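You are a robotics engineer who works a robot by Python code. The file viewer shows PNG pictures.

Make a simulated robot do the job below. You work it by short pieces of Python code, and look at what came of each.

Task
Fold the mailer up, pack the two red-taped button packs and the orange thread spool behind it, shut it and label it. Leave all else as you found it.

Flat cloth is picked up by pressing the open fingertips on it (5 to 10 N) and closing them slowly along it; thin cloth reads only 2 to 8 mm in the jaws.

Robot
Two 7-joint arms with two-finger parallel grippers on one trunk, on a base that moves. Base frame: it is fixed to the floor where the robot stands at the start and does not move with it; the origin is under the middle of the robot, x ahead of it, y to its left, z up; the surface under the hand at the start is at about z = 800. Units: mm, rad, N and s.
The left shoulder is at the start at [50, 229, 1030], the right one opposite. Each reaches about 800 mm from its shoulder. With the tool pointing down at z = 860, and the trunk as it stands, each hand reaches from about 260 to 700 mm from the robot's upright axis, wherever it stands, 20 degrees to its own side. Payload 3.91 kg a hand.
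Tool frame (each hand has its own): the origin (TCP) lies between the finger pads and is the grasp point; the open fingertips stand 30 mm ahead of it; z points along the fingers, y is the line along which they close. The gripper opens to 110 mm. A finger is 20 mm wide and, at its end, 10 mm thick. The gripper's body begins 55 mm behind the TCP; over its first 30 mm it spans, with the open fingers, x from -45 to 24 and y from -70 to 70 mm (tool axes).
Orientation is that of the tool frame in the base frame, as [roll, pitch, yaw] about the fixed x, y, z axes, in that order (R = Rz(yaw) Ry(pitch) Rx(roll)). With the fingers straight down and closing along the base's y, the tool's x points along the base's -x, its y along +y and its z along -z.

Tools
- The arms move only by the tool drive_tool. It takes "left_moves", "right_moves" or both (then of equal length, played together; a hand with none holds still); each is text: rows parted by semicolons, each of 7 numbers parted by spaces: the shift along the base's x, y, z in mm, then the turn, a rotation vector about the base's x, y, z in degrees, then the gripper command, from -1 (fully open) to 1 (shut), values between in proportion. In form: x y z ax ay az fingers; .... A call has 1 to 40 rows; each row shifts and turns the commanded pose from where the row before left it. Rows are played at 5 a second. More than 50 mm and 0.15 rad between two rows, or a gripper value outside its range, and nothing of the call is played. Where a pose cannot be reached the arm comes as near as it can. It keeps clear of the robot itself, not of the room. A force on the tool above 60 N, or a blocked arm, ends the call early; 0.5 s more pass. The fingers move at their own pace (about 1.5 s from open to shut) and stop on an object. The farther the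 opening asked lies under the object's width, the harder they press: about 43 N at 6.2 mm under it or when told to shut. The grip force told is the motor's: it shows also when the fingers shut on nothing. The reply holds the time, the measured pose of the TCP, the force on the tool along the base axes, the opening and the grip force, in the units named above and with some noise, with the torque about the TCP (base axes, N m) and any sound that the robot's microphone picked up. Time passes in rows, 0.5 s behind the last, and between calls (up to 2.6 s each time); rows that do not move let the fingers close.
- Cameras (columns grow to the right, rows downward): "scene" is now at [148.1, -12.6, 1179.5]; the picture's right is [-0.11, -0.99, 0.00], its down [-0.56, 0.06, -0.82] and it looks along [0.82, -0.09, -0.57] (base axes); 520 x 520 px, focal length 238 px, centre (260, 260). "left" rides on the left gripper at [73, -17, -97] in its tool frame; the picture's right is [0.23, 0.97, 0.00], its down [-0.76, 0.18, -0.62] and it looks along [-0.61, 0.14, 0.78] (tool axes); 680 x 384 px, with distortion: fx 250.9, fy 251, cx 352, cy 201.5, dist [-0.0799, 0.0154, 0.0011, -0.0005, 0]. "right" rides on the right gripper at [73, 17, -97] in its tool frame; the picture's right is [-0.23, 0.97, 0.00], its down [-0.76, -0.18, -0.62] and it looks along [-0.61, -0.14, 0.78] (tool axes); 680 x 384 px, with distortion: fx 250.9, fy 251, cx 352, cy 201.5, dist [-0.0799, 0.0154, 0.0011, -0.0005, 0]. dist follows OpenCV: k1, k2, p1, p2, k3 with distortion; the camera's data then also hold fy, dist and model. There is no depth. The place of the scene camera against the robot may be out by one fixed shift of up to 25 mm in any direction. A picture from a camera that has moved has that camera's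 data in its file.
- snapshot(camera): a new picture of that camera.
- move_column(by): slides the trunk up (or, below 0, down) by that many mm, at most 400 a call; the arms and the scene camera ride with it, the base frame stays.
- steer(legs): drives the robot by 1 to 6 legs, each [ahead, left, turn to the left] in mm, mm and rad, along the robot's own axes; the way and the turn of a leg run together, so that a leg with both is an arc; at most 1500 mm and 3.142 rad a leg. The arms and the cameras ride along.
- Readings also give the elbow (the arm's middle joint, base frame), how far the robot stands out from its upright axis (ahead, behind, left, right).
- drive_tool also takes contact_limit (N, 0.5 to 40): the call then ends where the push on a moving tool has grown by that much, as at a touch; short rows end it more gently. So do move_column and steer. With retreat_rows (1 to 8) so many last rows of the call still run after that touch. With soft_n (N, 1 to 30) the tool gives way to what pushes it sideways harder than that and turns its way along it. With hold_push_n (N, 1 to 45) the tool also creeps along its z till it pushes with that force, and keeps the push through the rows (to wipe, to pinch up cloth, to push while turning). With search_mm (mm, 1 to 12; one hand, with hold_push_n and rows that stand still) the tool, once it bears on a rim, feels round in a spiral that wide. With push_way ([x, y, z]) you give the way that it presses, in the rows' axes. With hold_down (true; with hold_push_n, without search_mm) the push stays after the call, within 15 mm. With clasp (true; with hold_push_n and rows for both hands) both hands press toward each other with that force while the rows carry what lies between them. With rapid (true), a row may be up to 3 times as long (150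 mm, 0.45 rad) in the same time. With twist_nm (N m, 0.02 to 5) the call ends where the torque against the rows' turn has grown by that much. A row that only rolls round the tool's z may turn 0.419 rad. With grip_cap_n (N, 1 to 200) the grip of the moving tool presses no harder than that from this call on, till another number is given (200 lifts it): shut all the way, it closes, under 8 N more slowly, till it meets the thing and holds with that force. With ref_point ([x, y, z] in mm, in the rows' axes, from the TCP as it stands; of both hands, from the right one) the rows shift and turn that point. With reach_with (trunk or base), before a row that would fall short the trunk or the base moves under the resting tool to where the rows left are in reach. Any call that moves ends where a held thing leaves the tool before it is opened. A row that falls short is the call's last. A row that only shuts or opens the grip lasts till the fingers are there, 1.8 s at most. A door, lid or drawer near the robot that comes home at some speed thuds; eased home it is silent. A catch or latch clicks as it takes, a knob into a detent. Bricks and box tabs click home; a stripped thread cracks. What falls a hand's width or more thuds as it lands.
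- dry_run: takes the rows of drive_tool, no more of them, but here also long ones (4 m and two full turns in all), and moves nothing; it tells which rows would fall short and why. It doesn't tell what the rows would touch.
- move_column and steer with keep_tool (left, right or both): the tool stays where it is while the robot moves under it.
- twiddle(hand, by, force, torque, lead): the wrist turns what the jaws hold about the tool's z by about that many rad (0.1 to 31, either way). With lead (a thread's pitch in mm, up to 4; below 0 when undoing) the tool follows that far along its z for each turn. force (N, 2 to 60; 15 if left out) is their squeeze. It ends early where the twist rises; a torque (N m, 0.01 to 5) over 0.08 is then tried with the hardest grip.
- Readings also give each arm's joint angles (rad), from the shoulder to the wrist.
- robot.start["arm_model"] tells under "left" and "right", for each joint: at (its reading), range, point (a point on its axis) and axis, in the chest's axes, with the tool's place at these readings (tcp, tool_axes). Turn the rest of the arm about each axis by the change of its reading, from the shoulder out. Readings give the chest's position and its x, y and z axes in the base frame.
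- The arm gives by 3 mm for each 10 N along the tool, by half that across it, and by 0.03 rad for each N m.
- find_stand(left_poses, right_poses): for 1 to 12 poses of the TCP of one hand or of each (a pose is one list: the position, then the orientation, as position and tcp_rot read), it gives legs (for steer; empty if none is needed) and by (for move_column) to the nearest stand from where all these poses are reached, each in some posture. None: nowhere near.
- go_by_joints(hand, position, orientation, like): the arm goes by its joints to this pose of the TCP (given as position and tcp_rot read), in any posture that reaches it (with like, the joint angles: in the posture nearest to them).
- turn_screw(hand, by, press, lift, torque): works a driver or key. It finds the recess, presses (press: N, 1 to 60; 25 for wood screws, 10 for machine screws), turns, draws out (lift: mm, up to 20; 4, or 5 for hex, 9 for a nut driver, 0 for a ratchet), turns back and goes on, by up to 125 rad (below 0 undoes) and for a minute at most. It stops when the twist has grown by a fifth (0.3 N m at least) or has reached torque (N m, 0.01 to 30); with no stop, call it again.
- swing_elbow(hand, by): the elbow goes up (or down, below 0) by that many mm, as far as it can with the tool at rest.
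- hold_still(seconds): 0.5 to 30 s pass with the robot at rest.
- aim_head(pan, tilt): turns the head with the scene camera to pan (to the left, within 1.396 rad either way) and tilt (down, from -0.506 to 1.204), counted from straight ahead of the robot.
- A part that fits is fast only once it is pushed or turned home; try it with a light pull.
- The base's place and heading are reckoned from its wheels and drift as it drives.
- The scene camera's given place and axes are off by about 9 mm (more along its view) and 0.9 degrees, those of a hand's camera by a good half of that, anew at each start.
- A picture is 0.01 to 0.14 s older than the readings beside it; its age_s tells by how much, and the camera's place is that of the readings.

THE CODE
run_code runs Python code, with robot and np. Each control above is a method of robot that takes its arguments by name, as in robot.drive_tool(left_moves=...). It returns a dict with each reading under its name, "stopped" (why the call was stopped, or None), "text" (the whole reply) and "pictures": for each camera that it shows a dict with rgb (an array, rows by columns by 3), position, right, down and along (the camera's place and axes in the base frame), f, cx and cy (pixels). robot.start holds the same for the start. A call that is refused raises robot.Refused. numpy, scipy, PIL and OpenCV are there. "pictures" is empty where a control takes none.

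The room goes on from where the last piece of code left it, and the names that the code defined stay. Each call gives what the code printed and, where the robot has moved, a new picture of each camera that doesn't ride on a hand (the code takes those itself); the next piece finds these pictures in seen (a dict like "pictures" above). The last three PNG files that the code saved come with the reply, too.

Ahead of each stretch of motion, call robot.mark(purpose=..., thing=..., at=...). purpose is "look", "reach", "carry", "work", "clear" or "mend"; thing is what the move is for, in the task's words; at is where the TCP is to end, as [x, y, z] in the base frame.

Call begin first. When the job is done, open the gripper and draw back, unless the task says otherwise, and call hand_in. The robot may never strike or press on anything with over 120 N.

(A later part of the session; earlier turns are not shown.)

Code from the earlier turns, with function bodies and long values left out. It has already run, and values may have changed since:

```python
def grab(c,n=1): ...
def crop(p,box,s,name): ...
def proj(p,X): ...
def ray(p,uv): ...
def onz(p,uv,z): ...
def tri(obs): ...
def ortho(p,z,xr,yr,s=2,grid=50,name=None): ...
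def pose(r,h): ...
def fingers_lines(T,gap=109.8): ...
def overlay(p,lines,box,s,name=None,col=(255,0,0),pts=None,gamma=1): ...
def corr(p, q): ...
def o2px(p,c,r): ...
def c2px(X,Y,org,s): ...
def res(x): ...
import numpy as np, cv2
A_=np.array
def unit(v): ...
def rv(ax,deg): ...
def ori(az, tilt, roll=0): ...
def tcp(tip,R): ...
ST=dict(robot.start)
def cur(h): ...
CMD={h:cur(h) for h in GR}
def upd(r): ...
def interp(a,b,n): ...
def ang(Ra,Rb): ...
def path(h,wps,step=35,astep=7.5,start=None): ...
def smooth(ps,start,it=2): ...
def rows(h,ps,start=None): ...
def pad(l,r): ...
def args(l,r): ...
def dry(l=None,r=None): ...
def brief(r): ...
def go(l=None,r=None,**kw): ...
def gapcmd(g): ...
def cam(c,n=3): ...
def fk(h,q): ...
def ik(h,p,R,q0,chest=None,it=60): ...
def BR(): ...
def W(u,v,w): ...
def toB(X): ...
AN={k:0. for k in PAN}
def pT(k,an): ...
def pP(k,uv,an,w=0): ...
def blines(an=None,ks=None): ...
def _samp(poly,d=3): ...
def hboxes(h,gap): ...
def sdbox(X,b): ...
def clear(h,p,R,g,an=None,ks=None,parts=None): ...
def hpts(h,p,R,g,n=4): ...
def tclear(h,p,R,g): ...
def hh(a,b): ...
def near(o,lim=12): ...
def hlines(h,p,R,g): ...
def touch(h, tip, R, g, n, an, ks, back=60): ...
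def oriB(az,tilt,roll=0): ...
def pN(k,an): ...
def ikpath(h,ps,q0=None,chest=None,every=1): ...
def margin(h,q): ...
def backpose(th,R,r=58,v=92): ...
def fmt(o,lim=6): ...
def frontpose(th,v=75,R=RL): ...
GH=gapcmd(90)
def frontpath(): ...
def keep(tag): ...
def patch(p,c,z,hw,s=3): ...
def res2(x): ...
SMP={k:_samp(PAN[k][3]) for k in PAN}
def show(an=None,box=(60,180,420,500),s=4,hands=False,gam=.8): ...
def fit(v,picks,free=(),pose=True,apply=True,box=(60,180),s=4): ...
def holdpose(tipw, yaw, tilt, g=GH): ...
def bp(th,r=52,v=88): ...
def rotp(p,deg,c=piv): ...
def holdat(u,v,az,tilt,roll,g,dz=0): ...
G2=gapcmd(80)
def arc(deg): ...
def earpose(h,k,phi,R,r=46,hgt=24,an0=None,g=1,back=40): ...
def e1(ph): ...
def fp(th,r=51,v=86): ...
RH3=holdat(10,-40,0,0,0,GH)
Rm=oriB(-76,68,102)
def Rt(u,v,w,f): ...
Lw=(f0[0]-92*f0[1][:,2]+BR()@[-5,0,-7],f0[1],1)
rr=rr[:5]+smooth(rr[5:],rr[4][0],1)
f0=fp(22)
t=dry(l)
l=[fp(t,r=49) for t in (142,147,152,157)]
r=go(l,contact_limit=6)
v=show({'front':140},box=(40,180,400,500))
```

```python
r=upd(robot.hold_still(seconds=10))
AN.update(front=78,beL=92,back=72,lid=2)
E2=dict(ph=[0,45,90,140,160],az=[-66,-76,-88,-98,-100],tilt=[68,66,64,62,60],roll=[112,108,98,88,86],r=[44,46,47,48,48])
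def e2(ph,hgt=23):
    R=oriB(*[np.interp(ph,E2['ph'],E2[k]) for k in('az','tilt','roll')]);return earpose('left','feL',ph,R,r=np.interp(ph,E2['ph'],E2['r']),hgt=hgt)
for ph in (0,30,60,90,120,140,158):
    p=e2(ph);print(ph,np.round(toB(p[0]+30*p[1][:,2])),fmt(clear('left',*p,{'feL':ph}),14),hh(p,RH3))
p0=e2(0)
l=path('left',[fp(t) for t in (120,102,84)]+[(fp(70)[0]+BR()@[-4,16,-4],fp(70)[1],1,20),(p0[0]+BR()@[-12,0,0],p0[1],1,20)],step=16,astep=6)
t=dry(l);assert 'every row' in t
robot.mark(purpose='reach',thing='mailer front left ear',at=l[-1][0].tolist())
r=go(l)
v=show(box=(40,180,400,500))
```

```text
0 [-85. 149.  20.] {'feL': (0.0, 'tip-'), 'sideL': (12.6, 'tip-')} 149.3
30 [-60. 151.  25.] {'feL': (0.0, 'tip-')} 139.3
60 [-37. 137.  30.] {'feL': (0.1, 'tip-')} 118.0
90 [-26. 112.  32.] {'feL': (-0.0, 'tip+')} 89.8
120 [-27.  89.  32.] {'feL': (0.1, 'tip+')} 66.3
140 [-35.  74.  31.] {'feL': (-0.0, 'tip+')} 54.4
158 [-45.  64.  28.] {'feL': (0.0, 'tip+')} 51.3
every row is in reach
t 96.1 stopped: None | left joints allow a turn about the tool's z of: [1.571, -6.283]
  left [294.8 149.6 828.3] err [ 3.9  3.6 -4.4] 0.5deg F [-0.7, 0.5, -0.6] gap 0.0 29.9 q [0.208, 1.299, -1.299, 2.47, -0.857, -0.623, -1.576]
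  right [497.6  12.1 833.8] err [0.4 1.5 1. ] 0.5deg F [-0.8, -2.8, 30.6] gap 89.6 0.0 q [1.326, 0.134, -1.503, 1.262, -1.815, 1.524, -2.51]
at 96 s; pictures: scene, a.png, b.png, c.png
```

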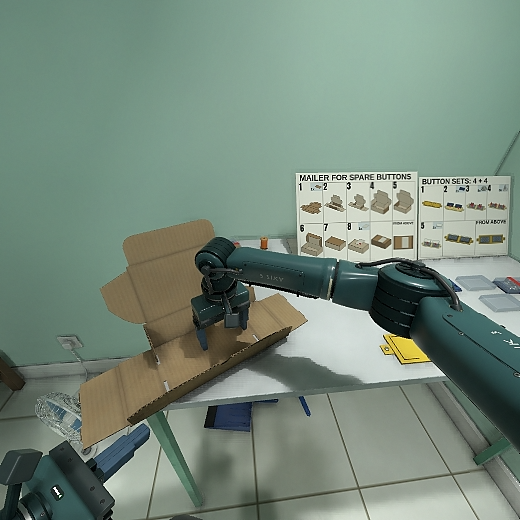

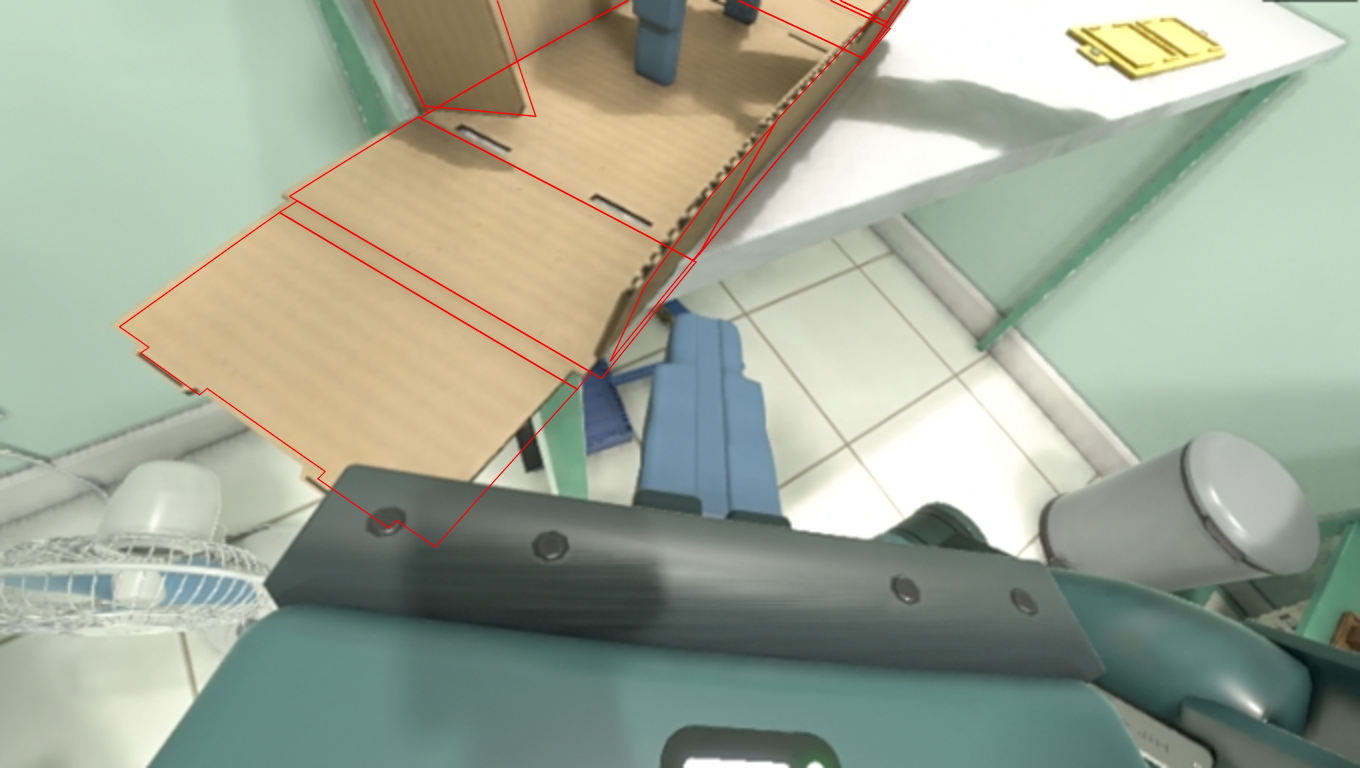

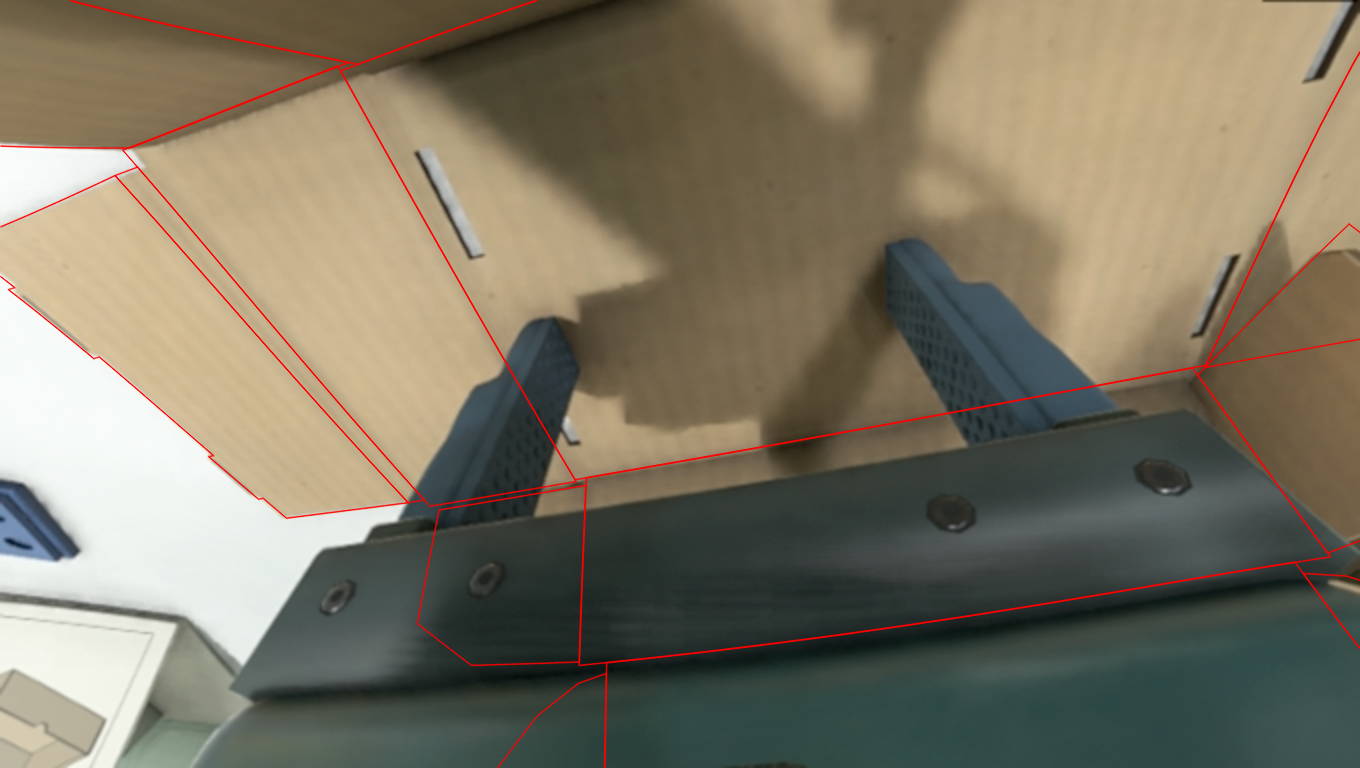

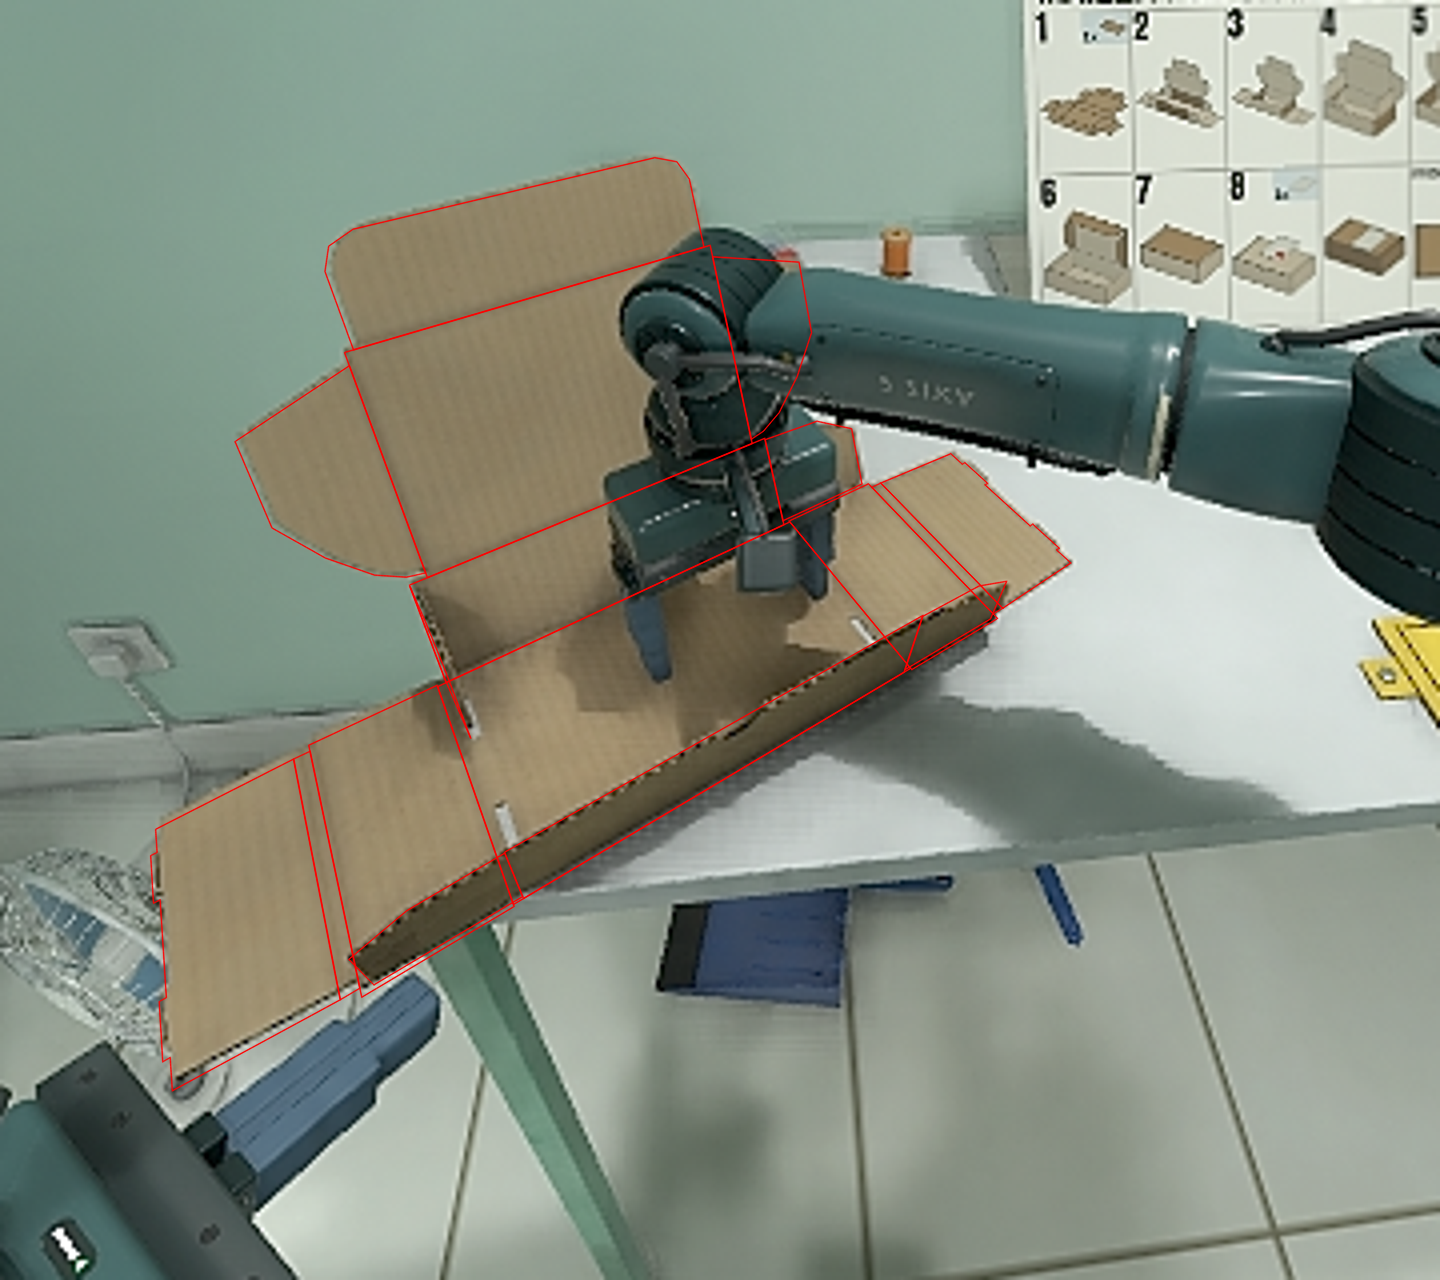

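```python
l=path('left',[e2(p,25) for p in (10,25,40,55,70,85,100,115,130,143,156)],step=15,astep=6)
t=dry(l);assert 'every row' in t
robot.mark(purpose='work',thing='mailer front left ear',at=l[-1][0].tolist())
r=go(l);print(A_(r['left_ft_force'])@BR())
r=upd(robot.hold_still(seconds=5))
v=show({'feL':156},box=(40,180,400,500))
```

```text
every row is in reach
t 99.7 stopped: None | left joints allow a turn about the tool's z of: [2.269, -6.109]
  left [393.8 107.3 842.3] err [ 3.2  2.3 -4.6] 0.6deg F [0.6, 1.4, 0.3] gap 0.0 30.3 q [1.566, 1.03, -2.211, 2.089, -0.026, 0.068, -1.838]
  right [497.6  12.1 833.8] err [0.4 1.5 1. ] 0.5deg F [-1.2, -3.7, 31.0] gap 89.6 0.2 q [1.326, 0.134, -1.503, 1.262, -1.815, 1.522, -2.51]
[1.195 0.945 0.3  ]
at 105 s; pictures: scene, a.png, b.png, c.png
```

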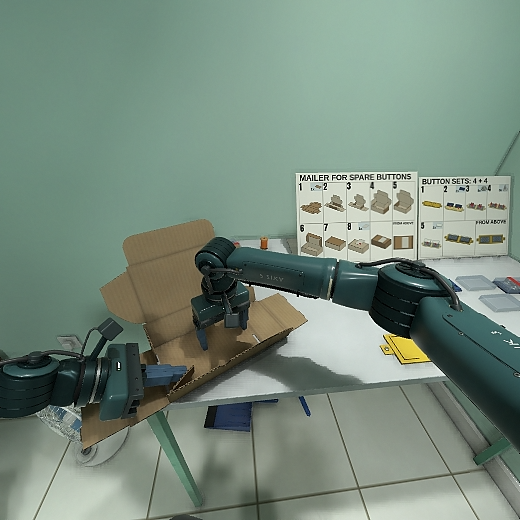

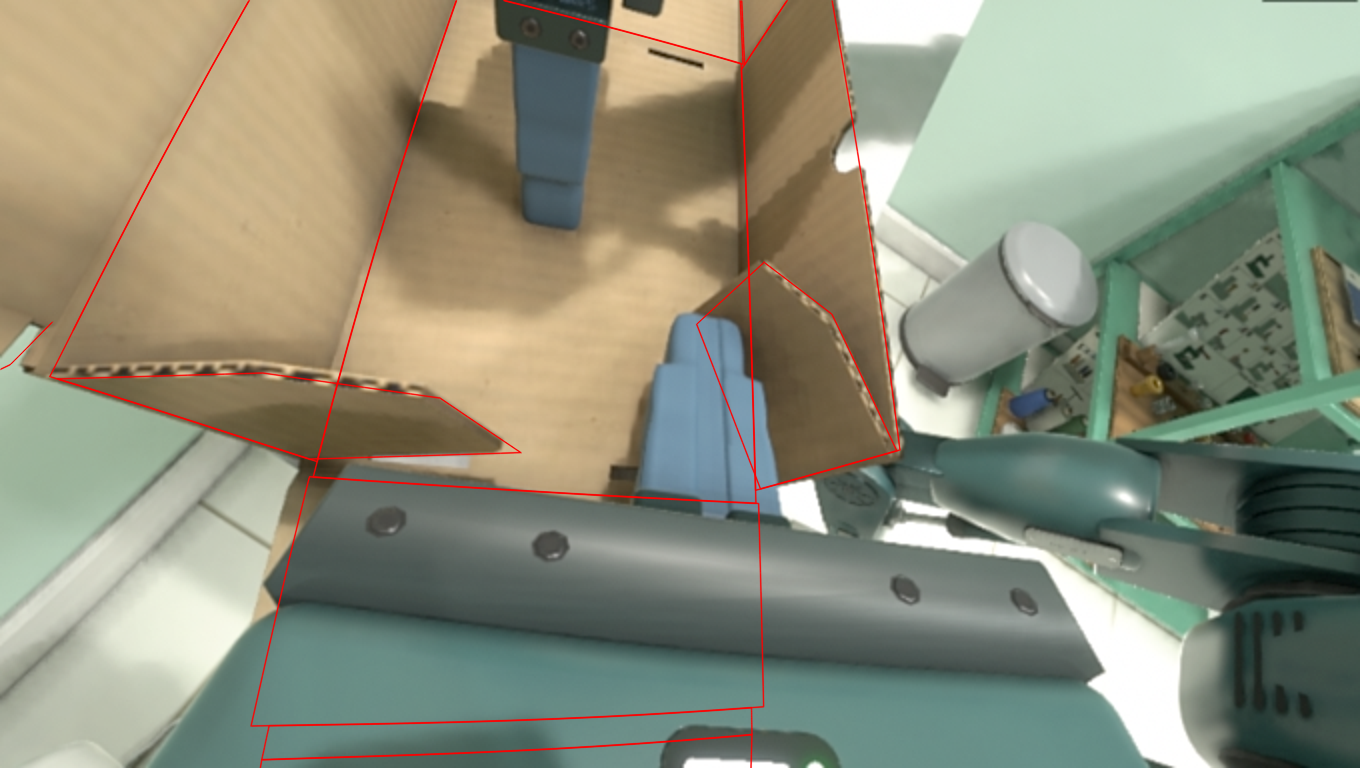

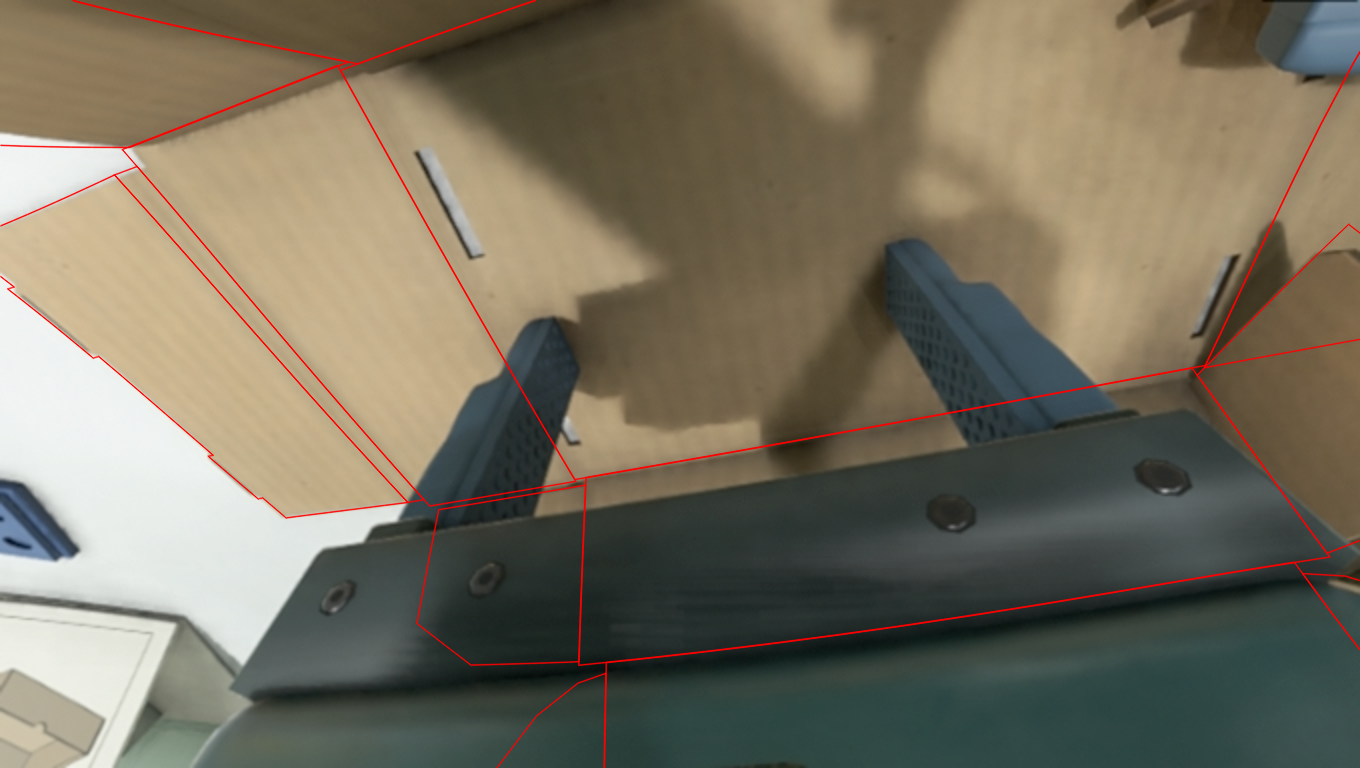

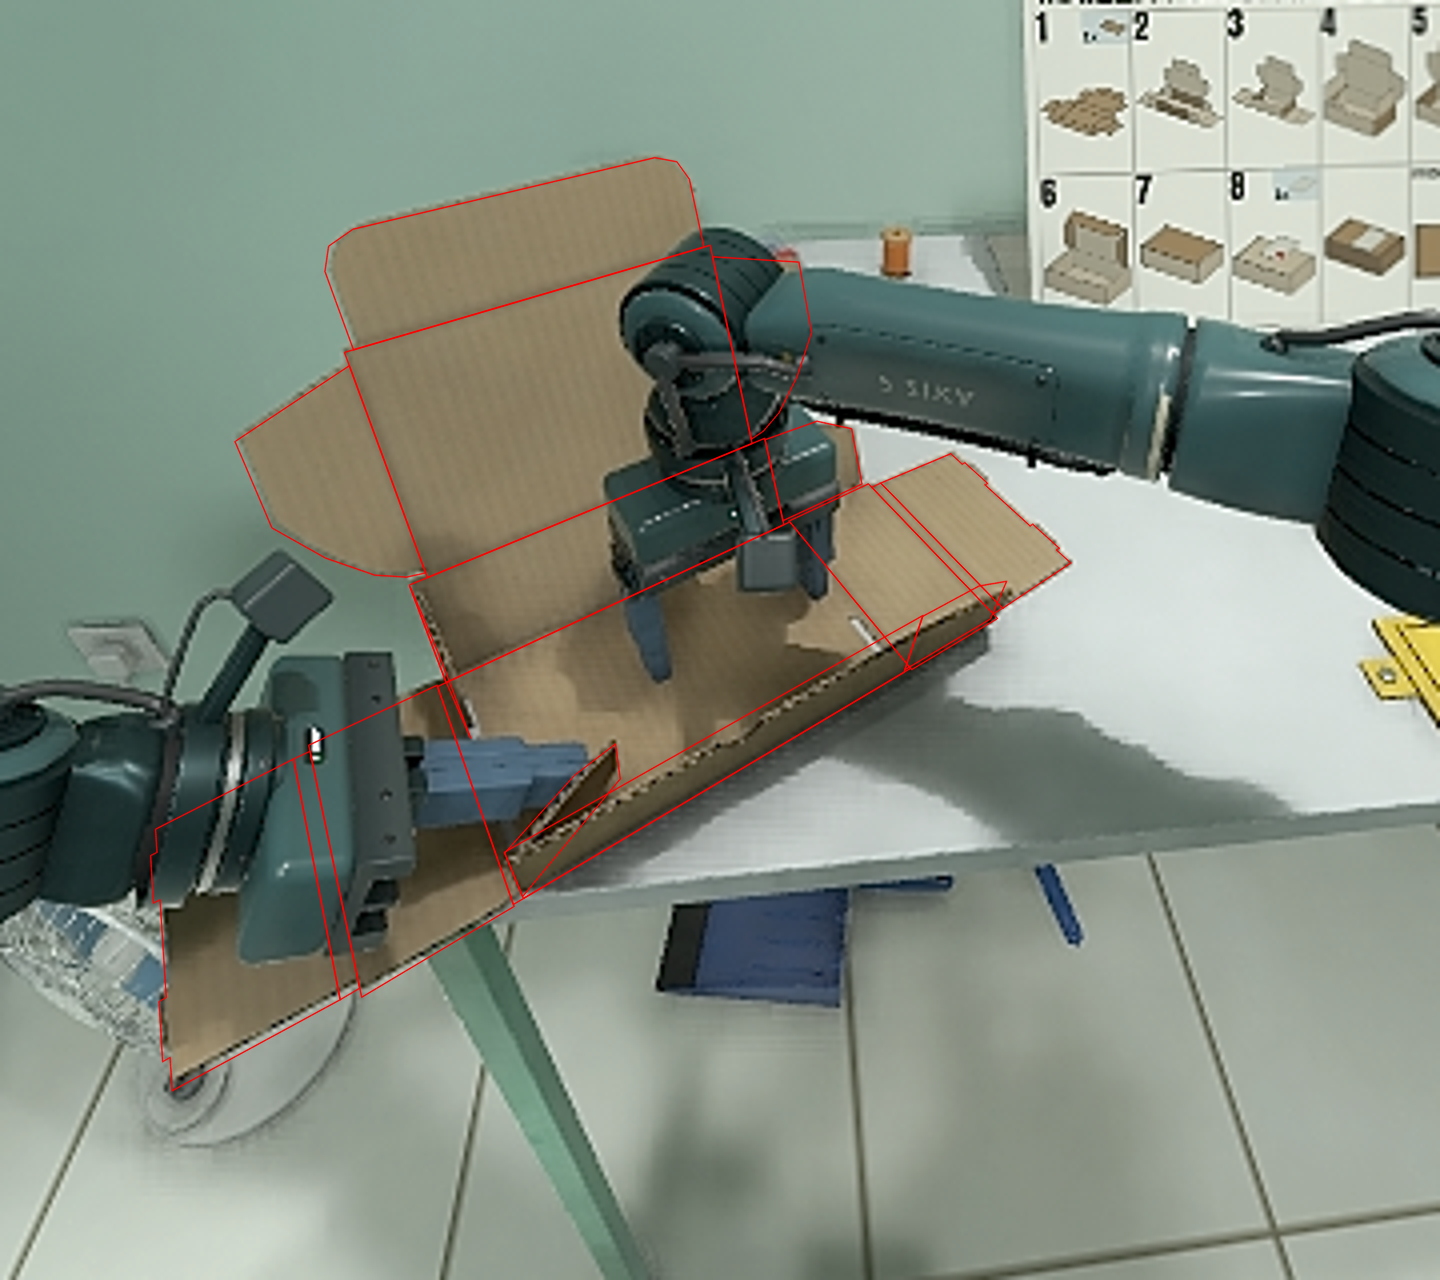

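```python
AN.update(front=73,feL=90,beL=92,back=72)
def sidepose(h,al,psi,tilt,gap,r,u=0,yawo=0):
    n='L' if h=='left' else 'R';s=1 if n=='L' else -1
    an={'side'+n:al,'top'+n:psi/2,'in'+n:psi/2};g=gapcmd(gap)
    R=oriB(-90*s,tilt,yawo)
    X=pP('in'+n,[(u,s*(179.7+r))],{**AN,**an})[0]
    tip=X-R[:,1]*(-s)*(gap/2+5)      # inner finger's tip at X
    N=pN('in'+n,an);p=tcp(tip,R)-N*22;B=hboxes(h,gap);key='-' if s>0 else '+'
    P=pP('in'+n,SMP['in'+n],{**AN,**an})
    for _ in range(60):
        d=min(sdbox((P-p)@R,B[k+key]).min() for k in('tip','fin'))-1.5
        if d<.15:break
        p=p+N*min(d,15)
    return (p,R,g),an
SP=[(0,0,52,44,50),(15,0,50,44,46),(30,0,46,44,44),(45,0,42,44,43),(60,0,37,44,43),(75,0,32,46,43),(90,0,27,48,43),(94,25,22,52,43),(94,50,17,58,43),(92,75,12,64,43),(90,100,8,62,43),(90,120,4,52,43),(90,140,1,40,44),(90,160,0,26,45),(90,178,0,12,46)]
q=ST['left_joint angles'];RHn=(*cur('right'),GH)
for a in SP:
    p,an=sidepose('left',*a);q,e,_,el=ik('left',p[0],p[1],q)
    ti=toB(p[0]+p[1]@[0,-a[3]/2,30]);to=toB(p[0]+p[1]@[0,a[3]/2,30])
    print(a,np.round(ti),np.round(to),fmt(clear('left',*p,an),8),tclear('left',*p),hh(p,RHn),q,round(e))
```

```text
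(0, 0, 52, 44, 50) [ -0. 233. -19.] [ -0. 260. -54.] {'inL': (0.1, 'tip-')} 69.0 210.6 [-0.391  1.436 -0.291  2.022 -0.902  0.429 -2.992] 0
(15, 0, 50, 44, 46) [  0. 228.  14.] [  0. 257. -20.] {'inL': (0.0, 'tip-')} 68.5 202.5 [-0.402  1.624 -0.283  2.114 -0.757  0.344 -2.992] 0
(30, 0, 46, 44, 44) [  0. 217.  44.] [  0. 248.  13.] {'inL': (0.1, 'tip-')} 75.5 190.6 [-0.411  1.786 -0.213  2.201 -0.831  0.302 -2.763] 0
(45, 0, 42, 44, 43) [ -0. 199.  71.] [ -0. 231.  42.] {'inL': (0.0, 'tip-')} 84.9 168.7 [-0.472  1.977 -0.087  2.258 -0.838  0.255 -2.573] 0
(60, 0, 37, 44, 43) [  0. 176.  92.] [  0. 211.  65.] {'inL': (0.0, 'tip-')} 86.1 145.0 [-0.513  2.197  0.025  2.281 -0.785  0.222 -2.421] 0
(75, 0, 32, 46, 43) [  0. 149. 105.] [  0. 188.  80.] {'inL': (0.0, 'tip-')} 87.4 118.1 [-0.545  2.395  0.129  2.266 -0.716  0.224 -2.299] 0
(90, 0, 27, 48, 43) [  0. 120. 111.] [  0. 163.  89.] {'inL': (0.0, 'tip-')} 88.2 88.6 [-0.586  2.555  0.239  2.215 -0.707  0.266 -2.146] 0
(94, 25, 22, 52, 43) [  0.  91. 107.] [  0. 139.  88.] {'inL': (0.1, 'tip-')} 85.6 58.8 [-0.709  2.555  0.452  2.139 -1.033  0.443 -1.753] 0
(94, 50, 17, 58, 43) [ 0. 74. 95.] [  0. 129.  78.] {'inL': (0.0, 'tip-')} 76.9 41.4 [-0.847  2.549  0.623  2.072 -1.184  0.62  -1.589] 0
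(92, 75, 12, 64, 43) [-0. 66. 78.] [ -0. 129.  65.] {'inL': (0.0, 'tip-')} 64.6 33.1 [-0.969  2.556  0.745  2.016 -1.272  0.769 -1.511] 0
(90, 100, 8, 62, 43) [ 0. 66. 62.] [  0. 128.  54.] {'inL': (0.1, 'tip-')} 53.6 29.2 [-1.081  2.556  0.847  1.972 -1.342  0.895 -1.467] 0
(90, 120, 4, 52, 43) [-0. 69. 48.] [  0. 121.  45.] {'inL': (0.0, 'tip-')} 45.3 14.7 [-1.142  2.556  0.902  1.948 -1.373  0.982 -1.453] 8
(90, 140, 1, 40, 44) [ 0. 76. 35.] [  0. 116.  34.] {'sideL': (4.5, 'tip+'), 'topL': (5.0, 'fin+'), 'inL': (0.1, 'tip-')} 35.1 10.5 [-1.142  2.556  0.88   1.952 -1.376  0.993 -1.455] 19
(90, 160, 0, 26, 45) [ 0. 86. 24.] [ -0. 112.  24.] {'feL': (5.7, 'tip+'), 'beL': (7.9, 'tip+'), 'sideL': (1.2, 'fin+'), 'topL': (1.2, 'fin+'), 'inL': (0.1, 'tip-')} 25.1 12.8 [-1.142  2.556  0.851  1.959 -1.386  0.976 -1.454] 24
(90, 178, 0, 12, 46) [-0. 99. 17.] [ -0. 111.  17.] {'feL': (4.5, 'tip+'), 'beL': (2.4, 'tip-'), 'sideL': (-0.0, 'fin+'), 'topL': (-0.0, 'fin+'), 'inL': (0.0, 'tip-')} 18.5 18.6 [-1.142  2.556  0.827  1.965 -1.396  0.955 -1.452] 23
at 105 s; pictures: none, as the robot has not moved
```

```python
def sidepose(h,al,psi,tilt,gap,r,roll=0,u=0):
    n='L' if h=='left' else 'R';s=1 if n=='L' else -1
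    an={'side'+n:al,'top'+n:psi/2,'in'+n:psi/2};g=gapcmd(gap)
    R=oriB(-90*s,tilt,roll*s)
    X=pP('in'+n,[(u,s*(179.7+r))],{**AN,**an})[0]
    tip=X+R[:,1]*s*(gap/2+(5 if gap>5 else 0))
    N=pN('in'+n,an);p=tcp(tip,R)-N*22;B=hboxes(h,gap);keys=['-' if s>0 else '+'] if gap>5 else ['+','-']
    P=pP('in'+n,SMP['in'+n],{**AN,**an})
    for _ in range(60):
        d=min(sdbox((P-p)@R,B[k+key]).min() for k in('tip','fin') for key in keys)-1.5
        if d<.15:break
        p=p+N*min(d,15)
    return (p,R,g),an
SP=[(0,0,56,0,48,82),(15,0,53,0,45,74),(30,0,49,0,43,63),(45,0,44,0,43,52),(60,0,38,0,43,40),(75,0,33,0,43,28),(90,0,27,0,43,17),(94,25,22,20,43,8),(94,50,17,48,43,0),(92,75,12,62,43,0),(90,100,9,62,43,0),(90,120,6,52,43,0),(90,140,3,40,44,0),(90,160,0,26,45,0),(90,178,0,12,46,0)]
SPp=[sidepose('left',*a)[0] for a in SP]
R0_=SPp[0][1];st=SPp[0][0]+[0,0,-7]
Rm=oriB(-94,60,85)
lret=path('left',[(e2(128,27)[0]+BR()@[3,5,0],e2(128)[1],1,14),(tcp(W(-8,135,36),Rm),Rm,1,22),(tcp(W(0,262,30),R0_),R0_,1,32),(tcp(W(0,263,-3),R0_),R0_,1,20),(st,R0_,1,20)],step=22,astep=7);lret=smooth(lret,CMD['left'][0],1)
print([min((float(x[0]),k) for k,x in clear('left',*p).items()) for p in lret])
l2=path('left',SPp,start=lret[-1],step=50,astep=8.4);print(len(lret),len(l2))
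q=ST['left_joint angles']
for p in lret+l2:
    q,e,_,el=ik('left',p[0],p[1],q)
print(q,e,el)
dry(lret+l2)
```

```text
[(-9.2, 'feL'), (-6.4, 'feL'), (-5.8, 'feL'), (7.5, 'feL'), (25.6, 'sideL'), (24.0, 'sideL'), (22.4, 'inL'), (20.8, 'inL'), (26.4, 'inL'), (26.1, 'inL'), (15.9, 'inL'), (5.5, 'inL'), (4.7, 'inL'), (4.0, 'inL')]
14 23
[ 1.948  0.498 -2.293  1.888 -1.38   0.977 -1.436] 0.14239119516718549 [ 311.639  363.864 1203.259]
every row is in reach
at 105 s; pictures: scene
```

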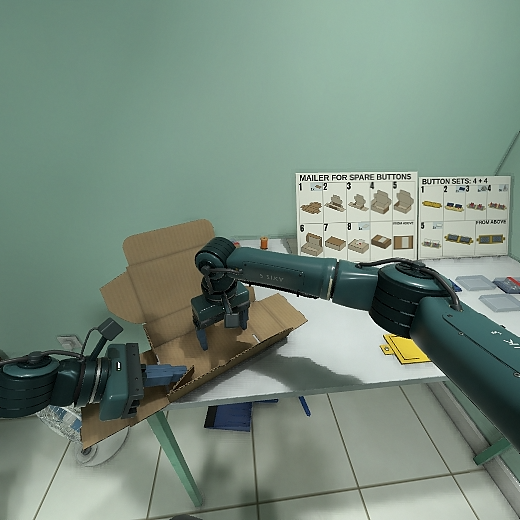

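```python
CMD['left']=cur('left')
lret=path('left',[(e2(128,27)[0]+BR()@[3,5,0],e2(128)[1],1,14),(tcp(W(-8,135,36),Rm),Rm,1,22),(tcp(W(0,266,28),R0_),R0_,1,32),(tcp(W(0,268,-6),R0_),R0_,1,20),(st,R0_,1,20)],step=22,astep=7);lret=smooth(lret,CMD['left'][0],1)
print([min(float(x[0]) for k,x in clear('left',*p).items()) for p in lret])
robot.mark(purpose='reach',thing='mailer left side wall',at=st.tolist())
r=go(lret)
v=show(box=(40,180,400,500))
```

```text
[-9.0, -6.5, -5.8, 7.5, 25.5, 24.0, 22.3, 20.5, 20.2, 29.7, 28.4, 19.1, 9.3, 6.5, 4.0]
t 108.2 stopped: None | left joints allow a turn about the tool's z of: [0.873, -5.236]
  left [348.  266.4 791.2] err [-0.6  0.5  1.9] 0.3deg F [0.2, -0.5, 0.4] gap 0.0 30.3 q [1.381, 1.489, -2.169, 2.025, -0.272, 0.314, -2.096]
  right [497.6  12.2 833.8] err [0.4 1.6 1. ] 0.5deg F [-0.4, -2.4, 30.9] gap 89.6 0.0 q [1.328, 0.134, -1.504, 1.262, -1.815, 1.522, -2.51]
at 108 s; pictures: scene, a.png, b.png, c.png
```

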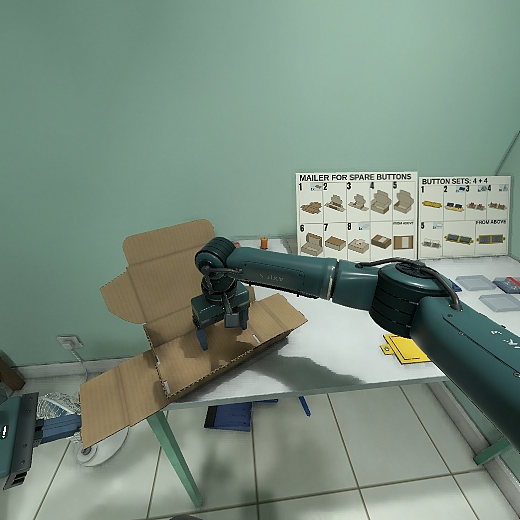

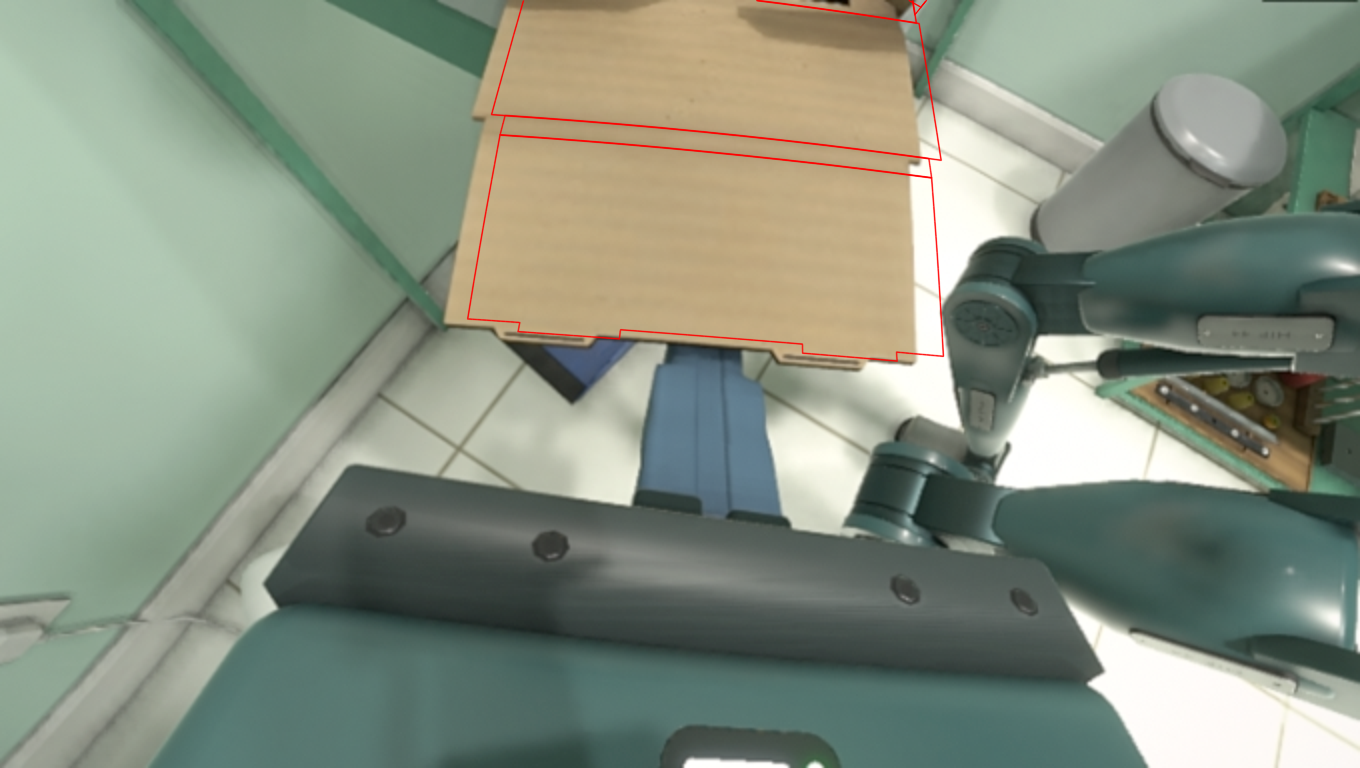

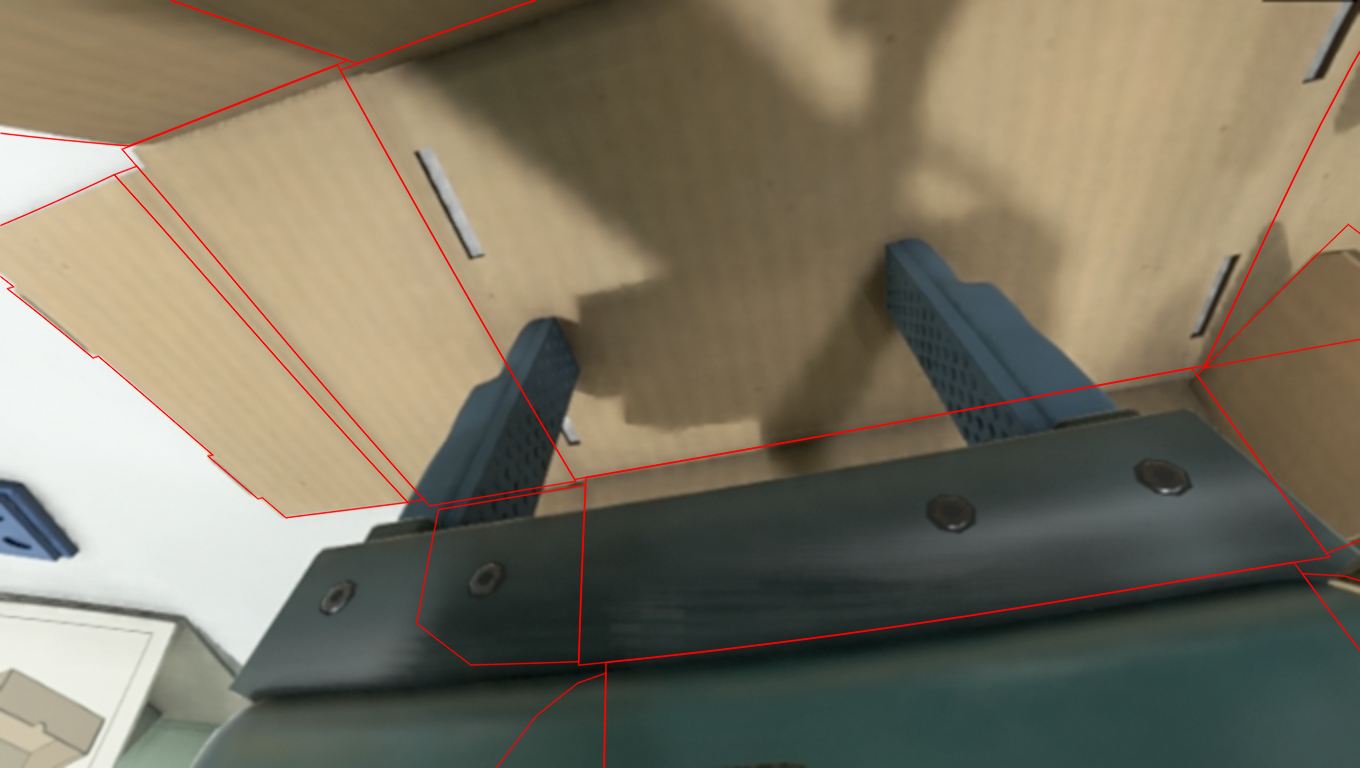

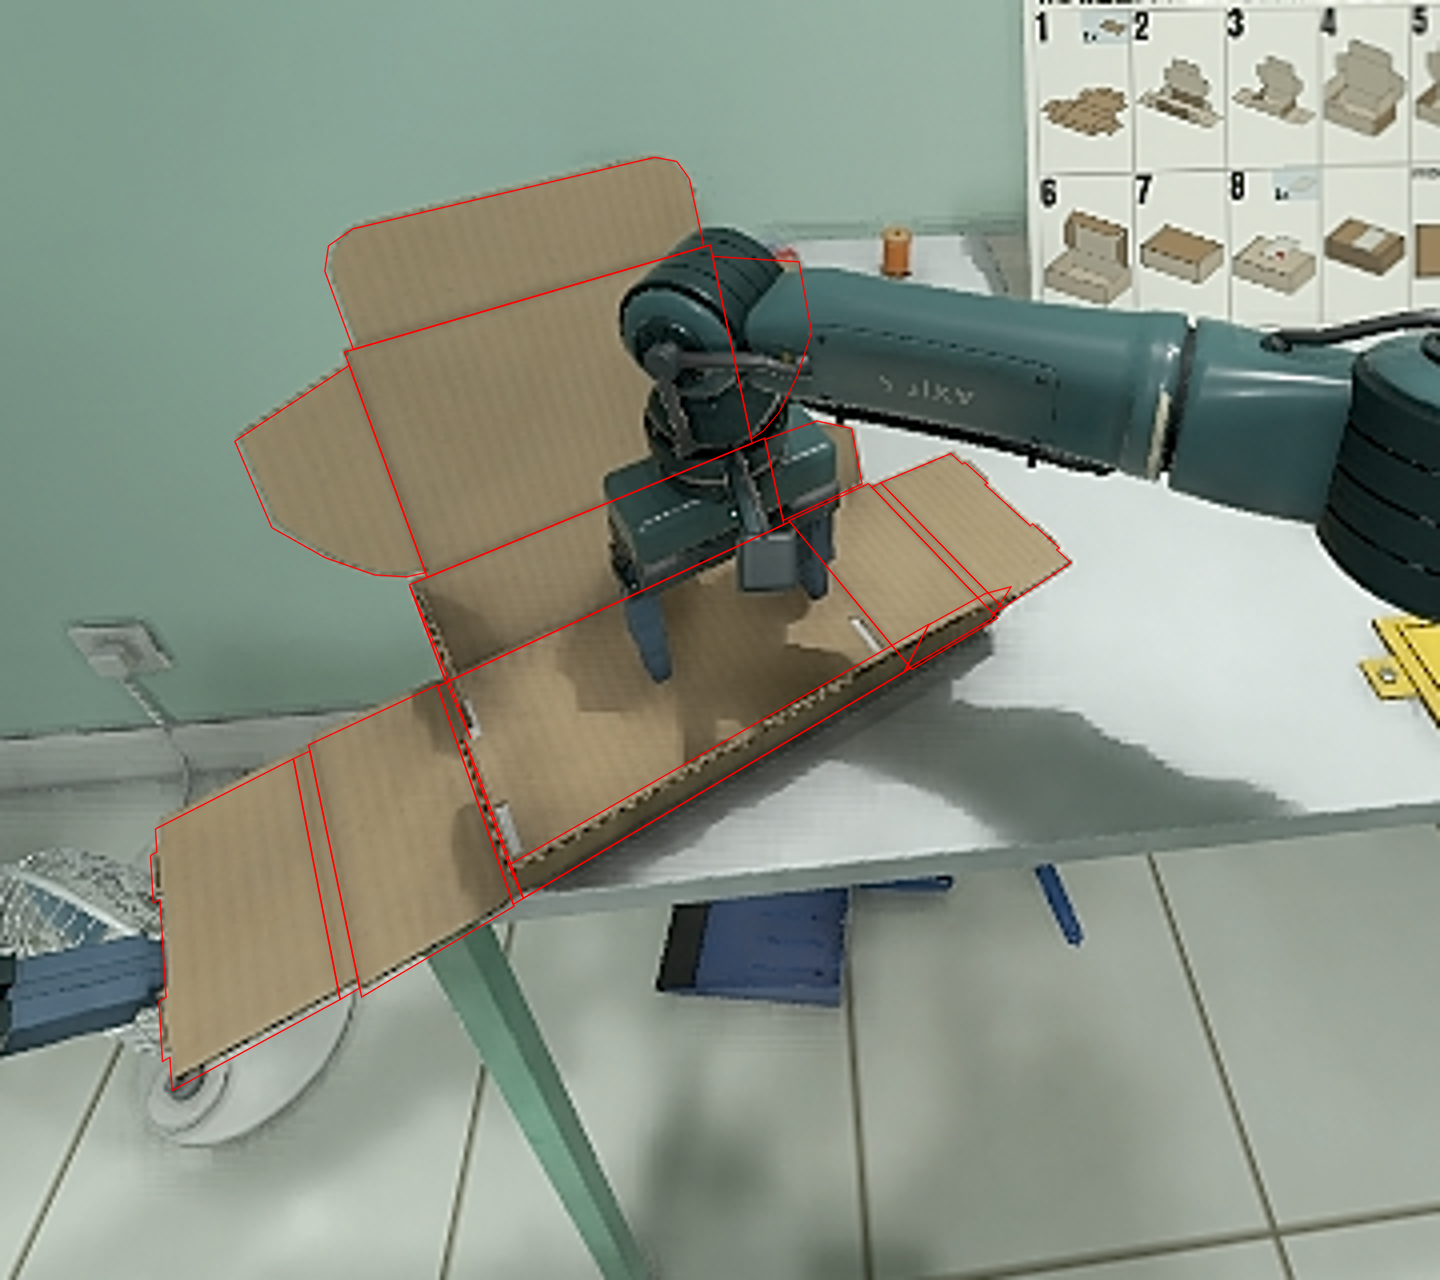

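```python
fit(v,[('S','base',(-35,-101.3),(865,634)),('S','inL',(-61,238.3),(176,1081)),('S','inL',(61,238.3),(158,820)),('R','base',(-35,-101.3),(450,205)),('R','base',(35,101.3),(1217,296)),('R','inR',(61,-238.3),(287,517)),('L','inL',(61,238.3),(446,322)),('L','inL',(-61,238.3),(915,360))],box=(40,180))
AN['front']=70
SPp=[sidepose('left',*a)[0] for a in SP]
l=path('left',SPp[:7],step=18,astep=7);t=dry(l);assert 'every row' in t
robot.mark(purpose='work',thing='mailer left side wall',at=l[-1][0].tolist())
r=go(l);print(A_(r['left_ft_force'])@BR())
v=show({'sideL':90},box=(40,180,400,500))
```

```text
fit [470.527  45.735  27.86 ] res [-0.9 -0.1 -4.5 -0.5 -2.1 -0.4  1.3 -0.1 -0.1 -0.5 -1.4  0.9 -0.2 -3.   6.9 -0.8]
every row is in reach
t 111.6 stopped: None | left joints allow a turn about the tool's z of: [1.745, -4.189]
  left [405.1 165.2 940.3] err [-1.9 -0.7 -0.9] 0.3deg F [0.0, 1.3, 0.2] gap 0.0 29.5 q [1.798, 1.089, -1.845, 2.187, -1.527, 0.977, -1.279]
  right [497.6  12.2 833.8] err [0.4 1.6 1. ] 0.5deg F [0.1, -1.7, 30.2] gap 89.6 0.0 q [1.328, 0.134, -1.504, 1.262, -1.815, 1.522, -2.51]
[0.608 1.149 0.2  ]
at 112 s; pictures: scene, a.png, b.png, c.png
```

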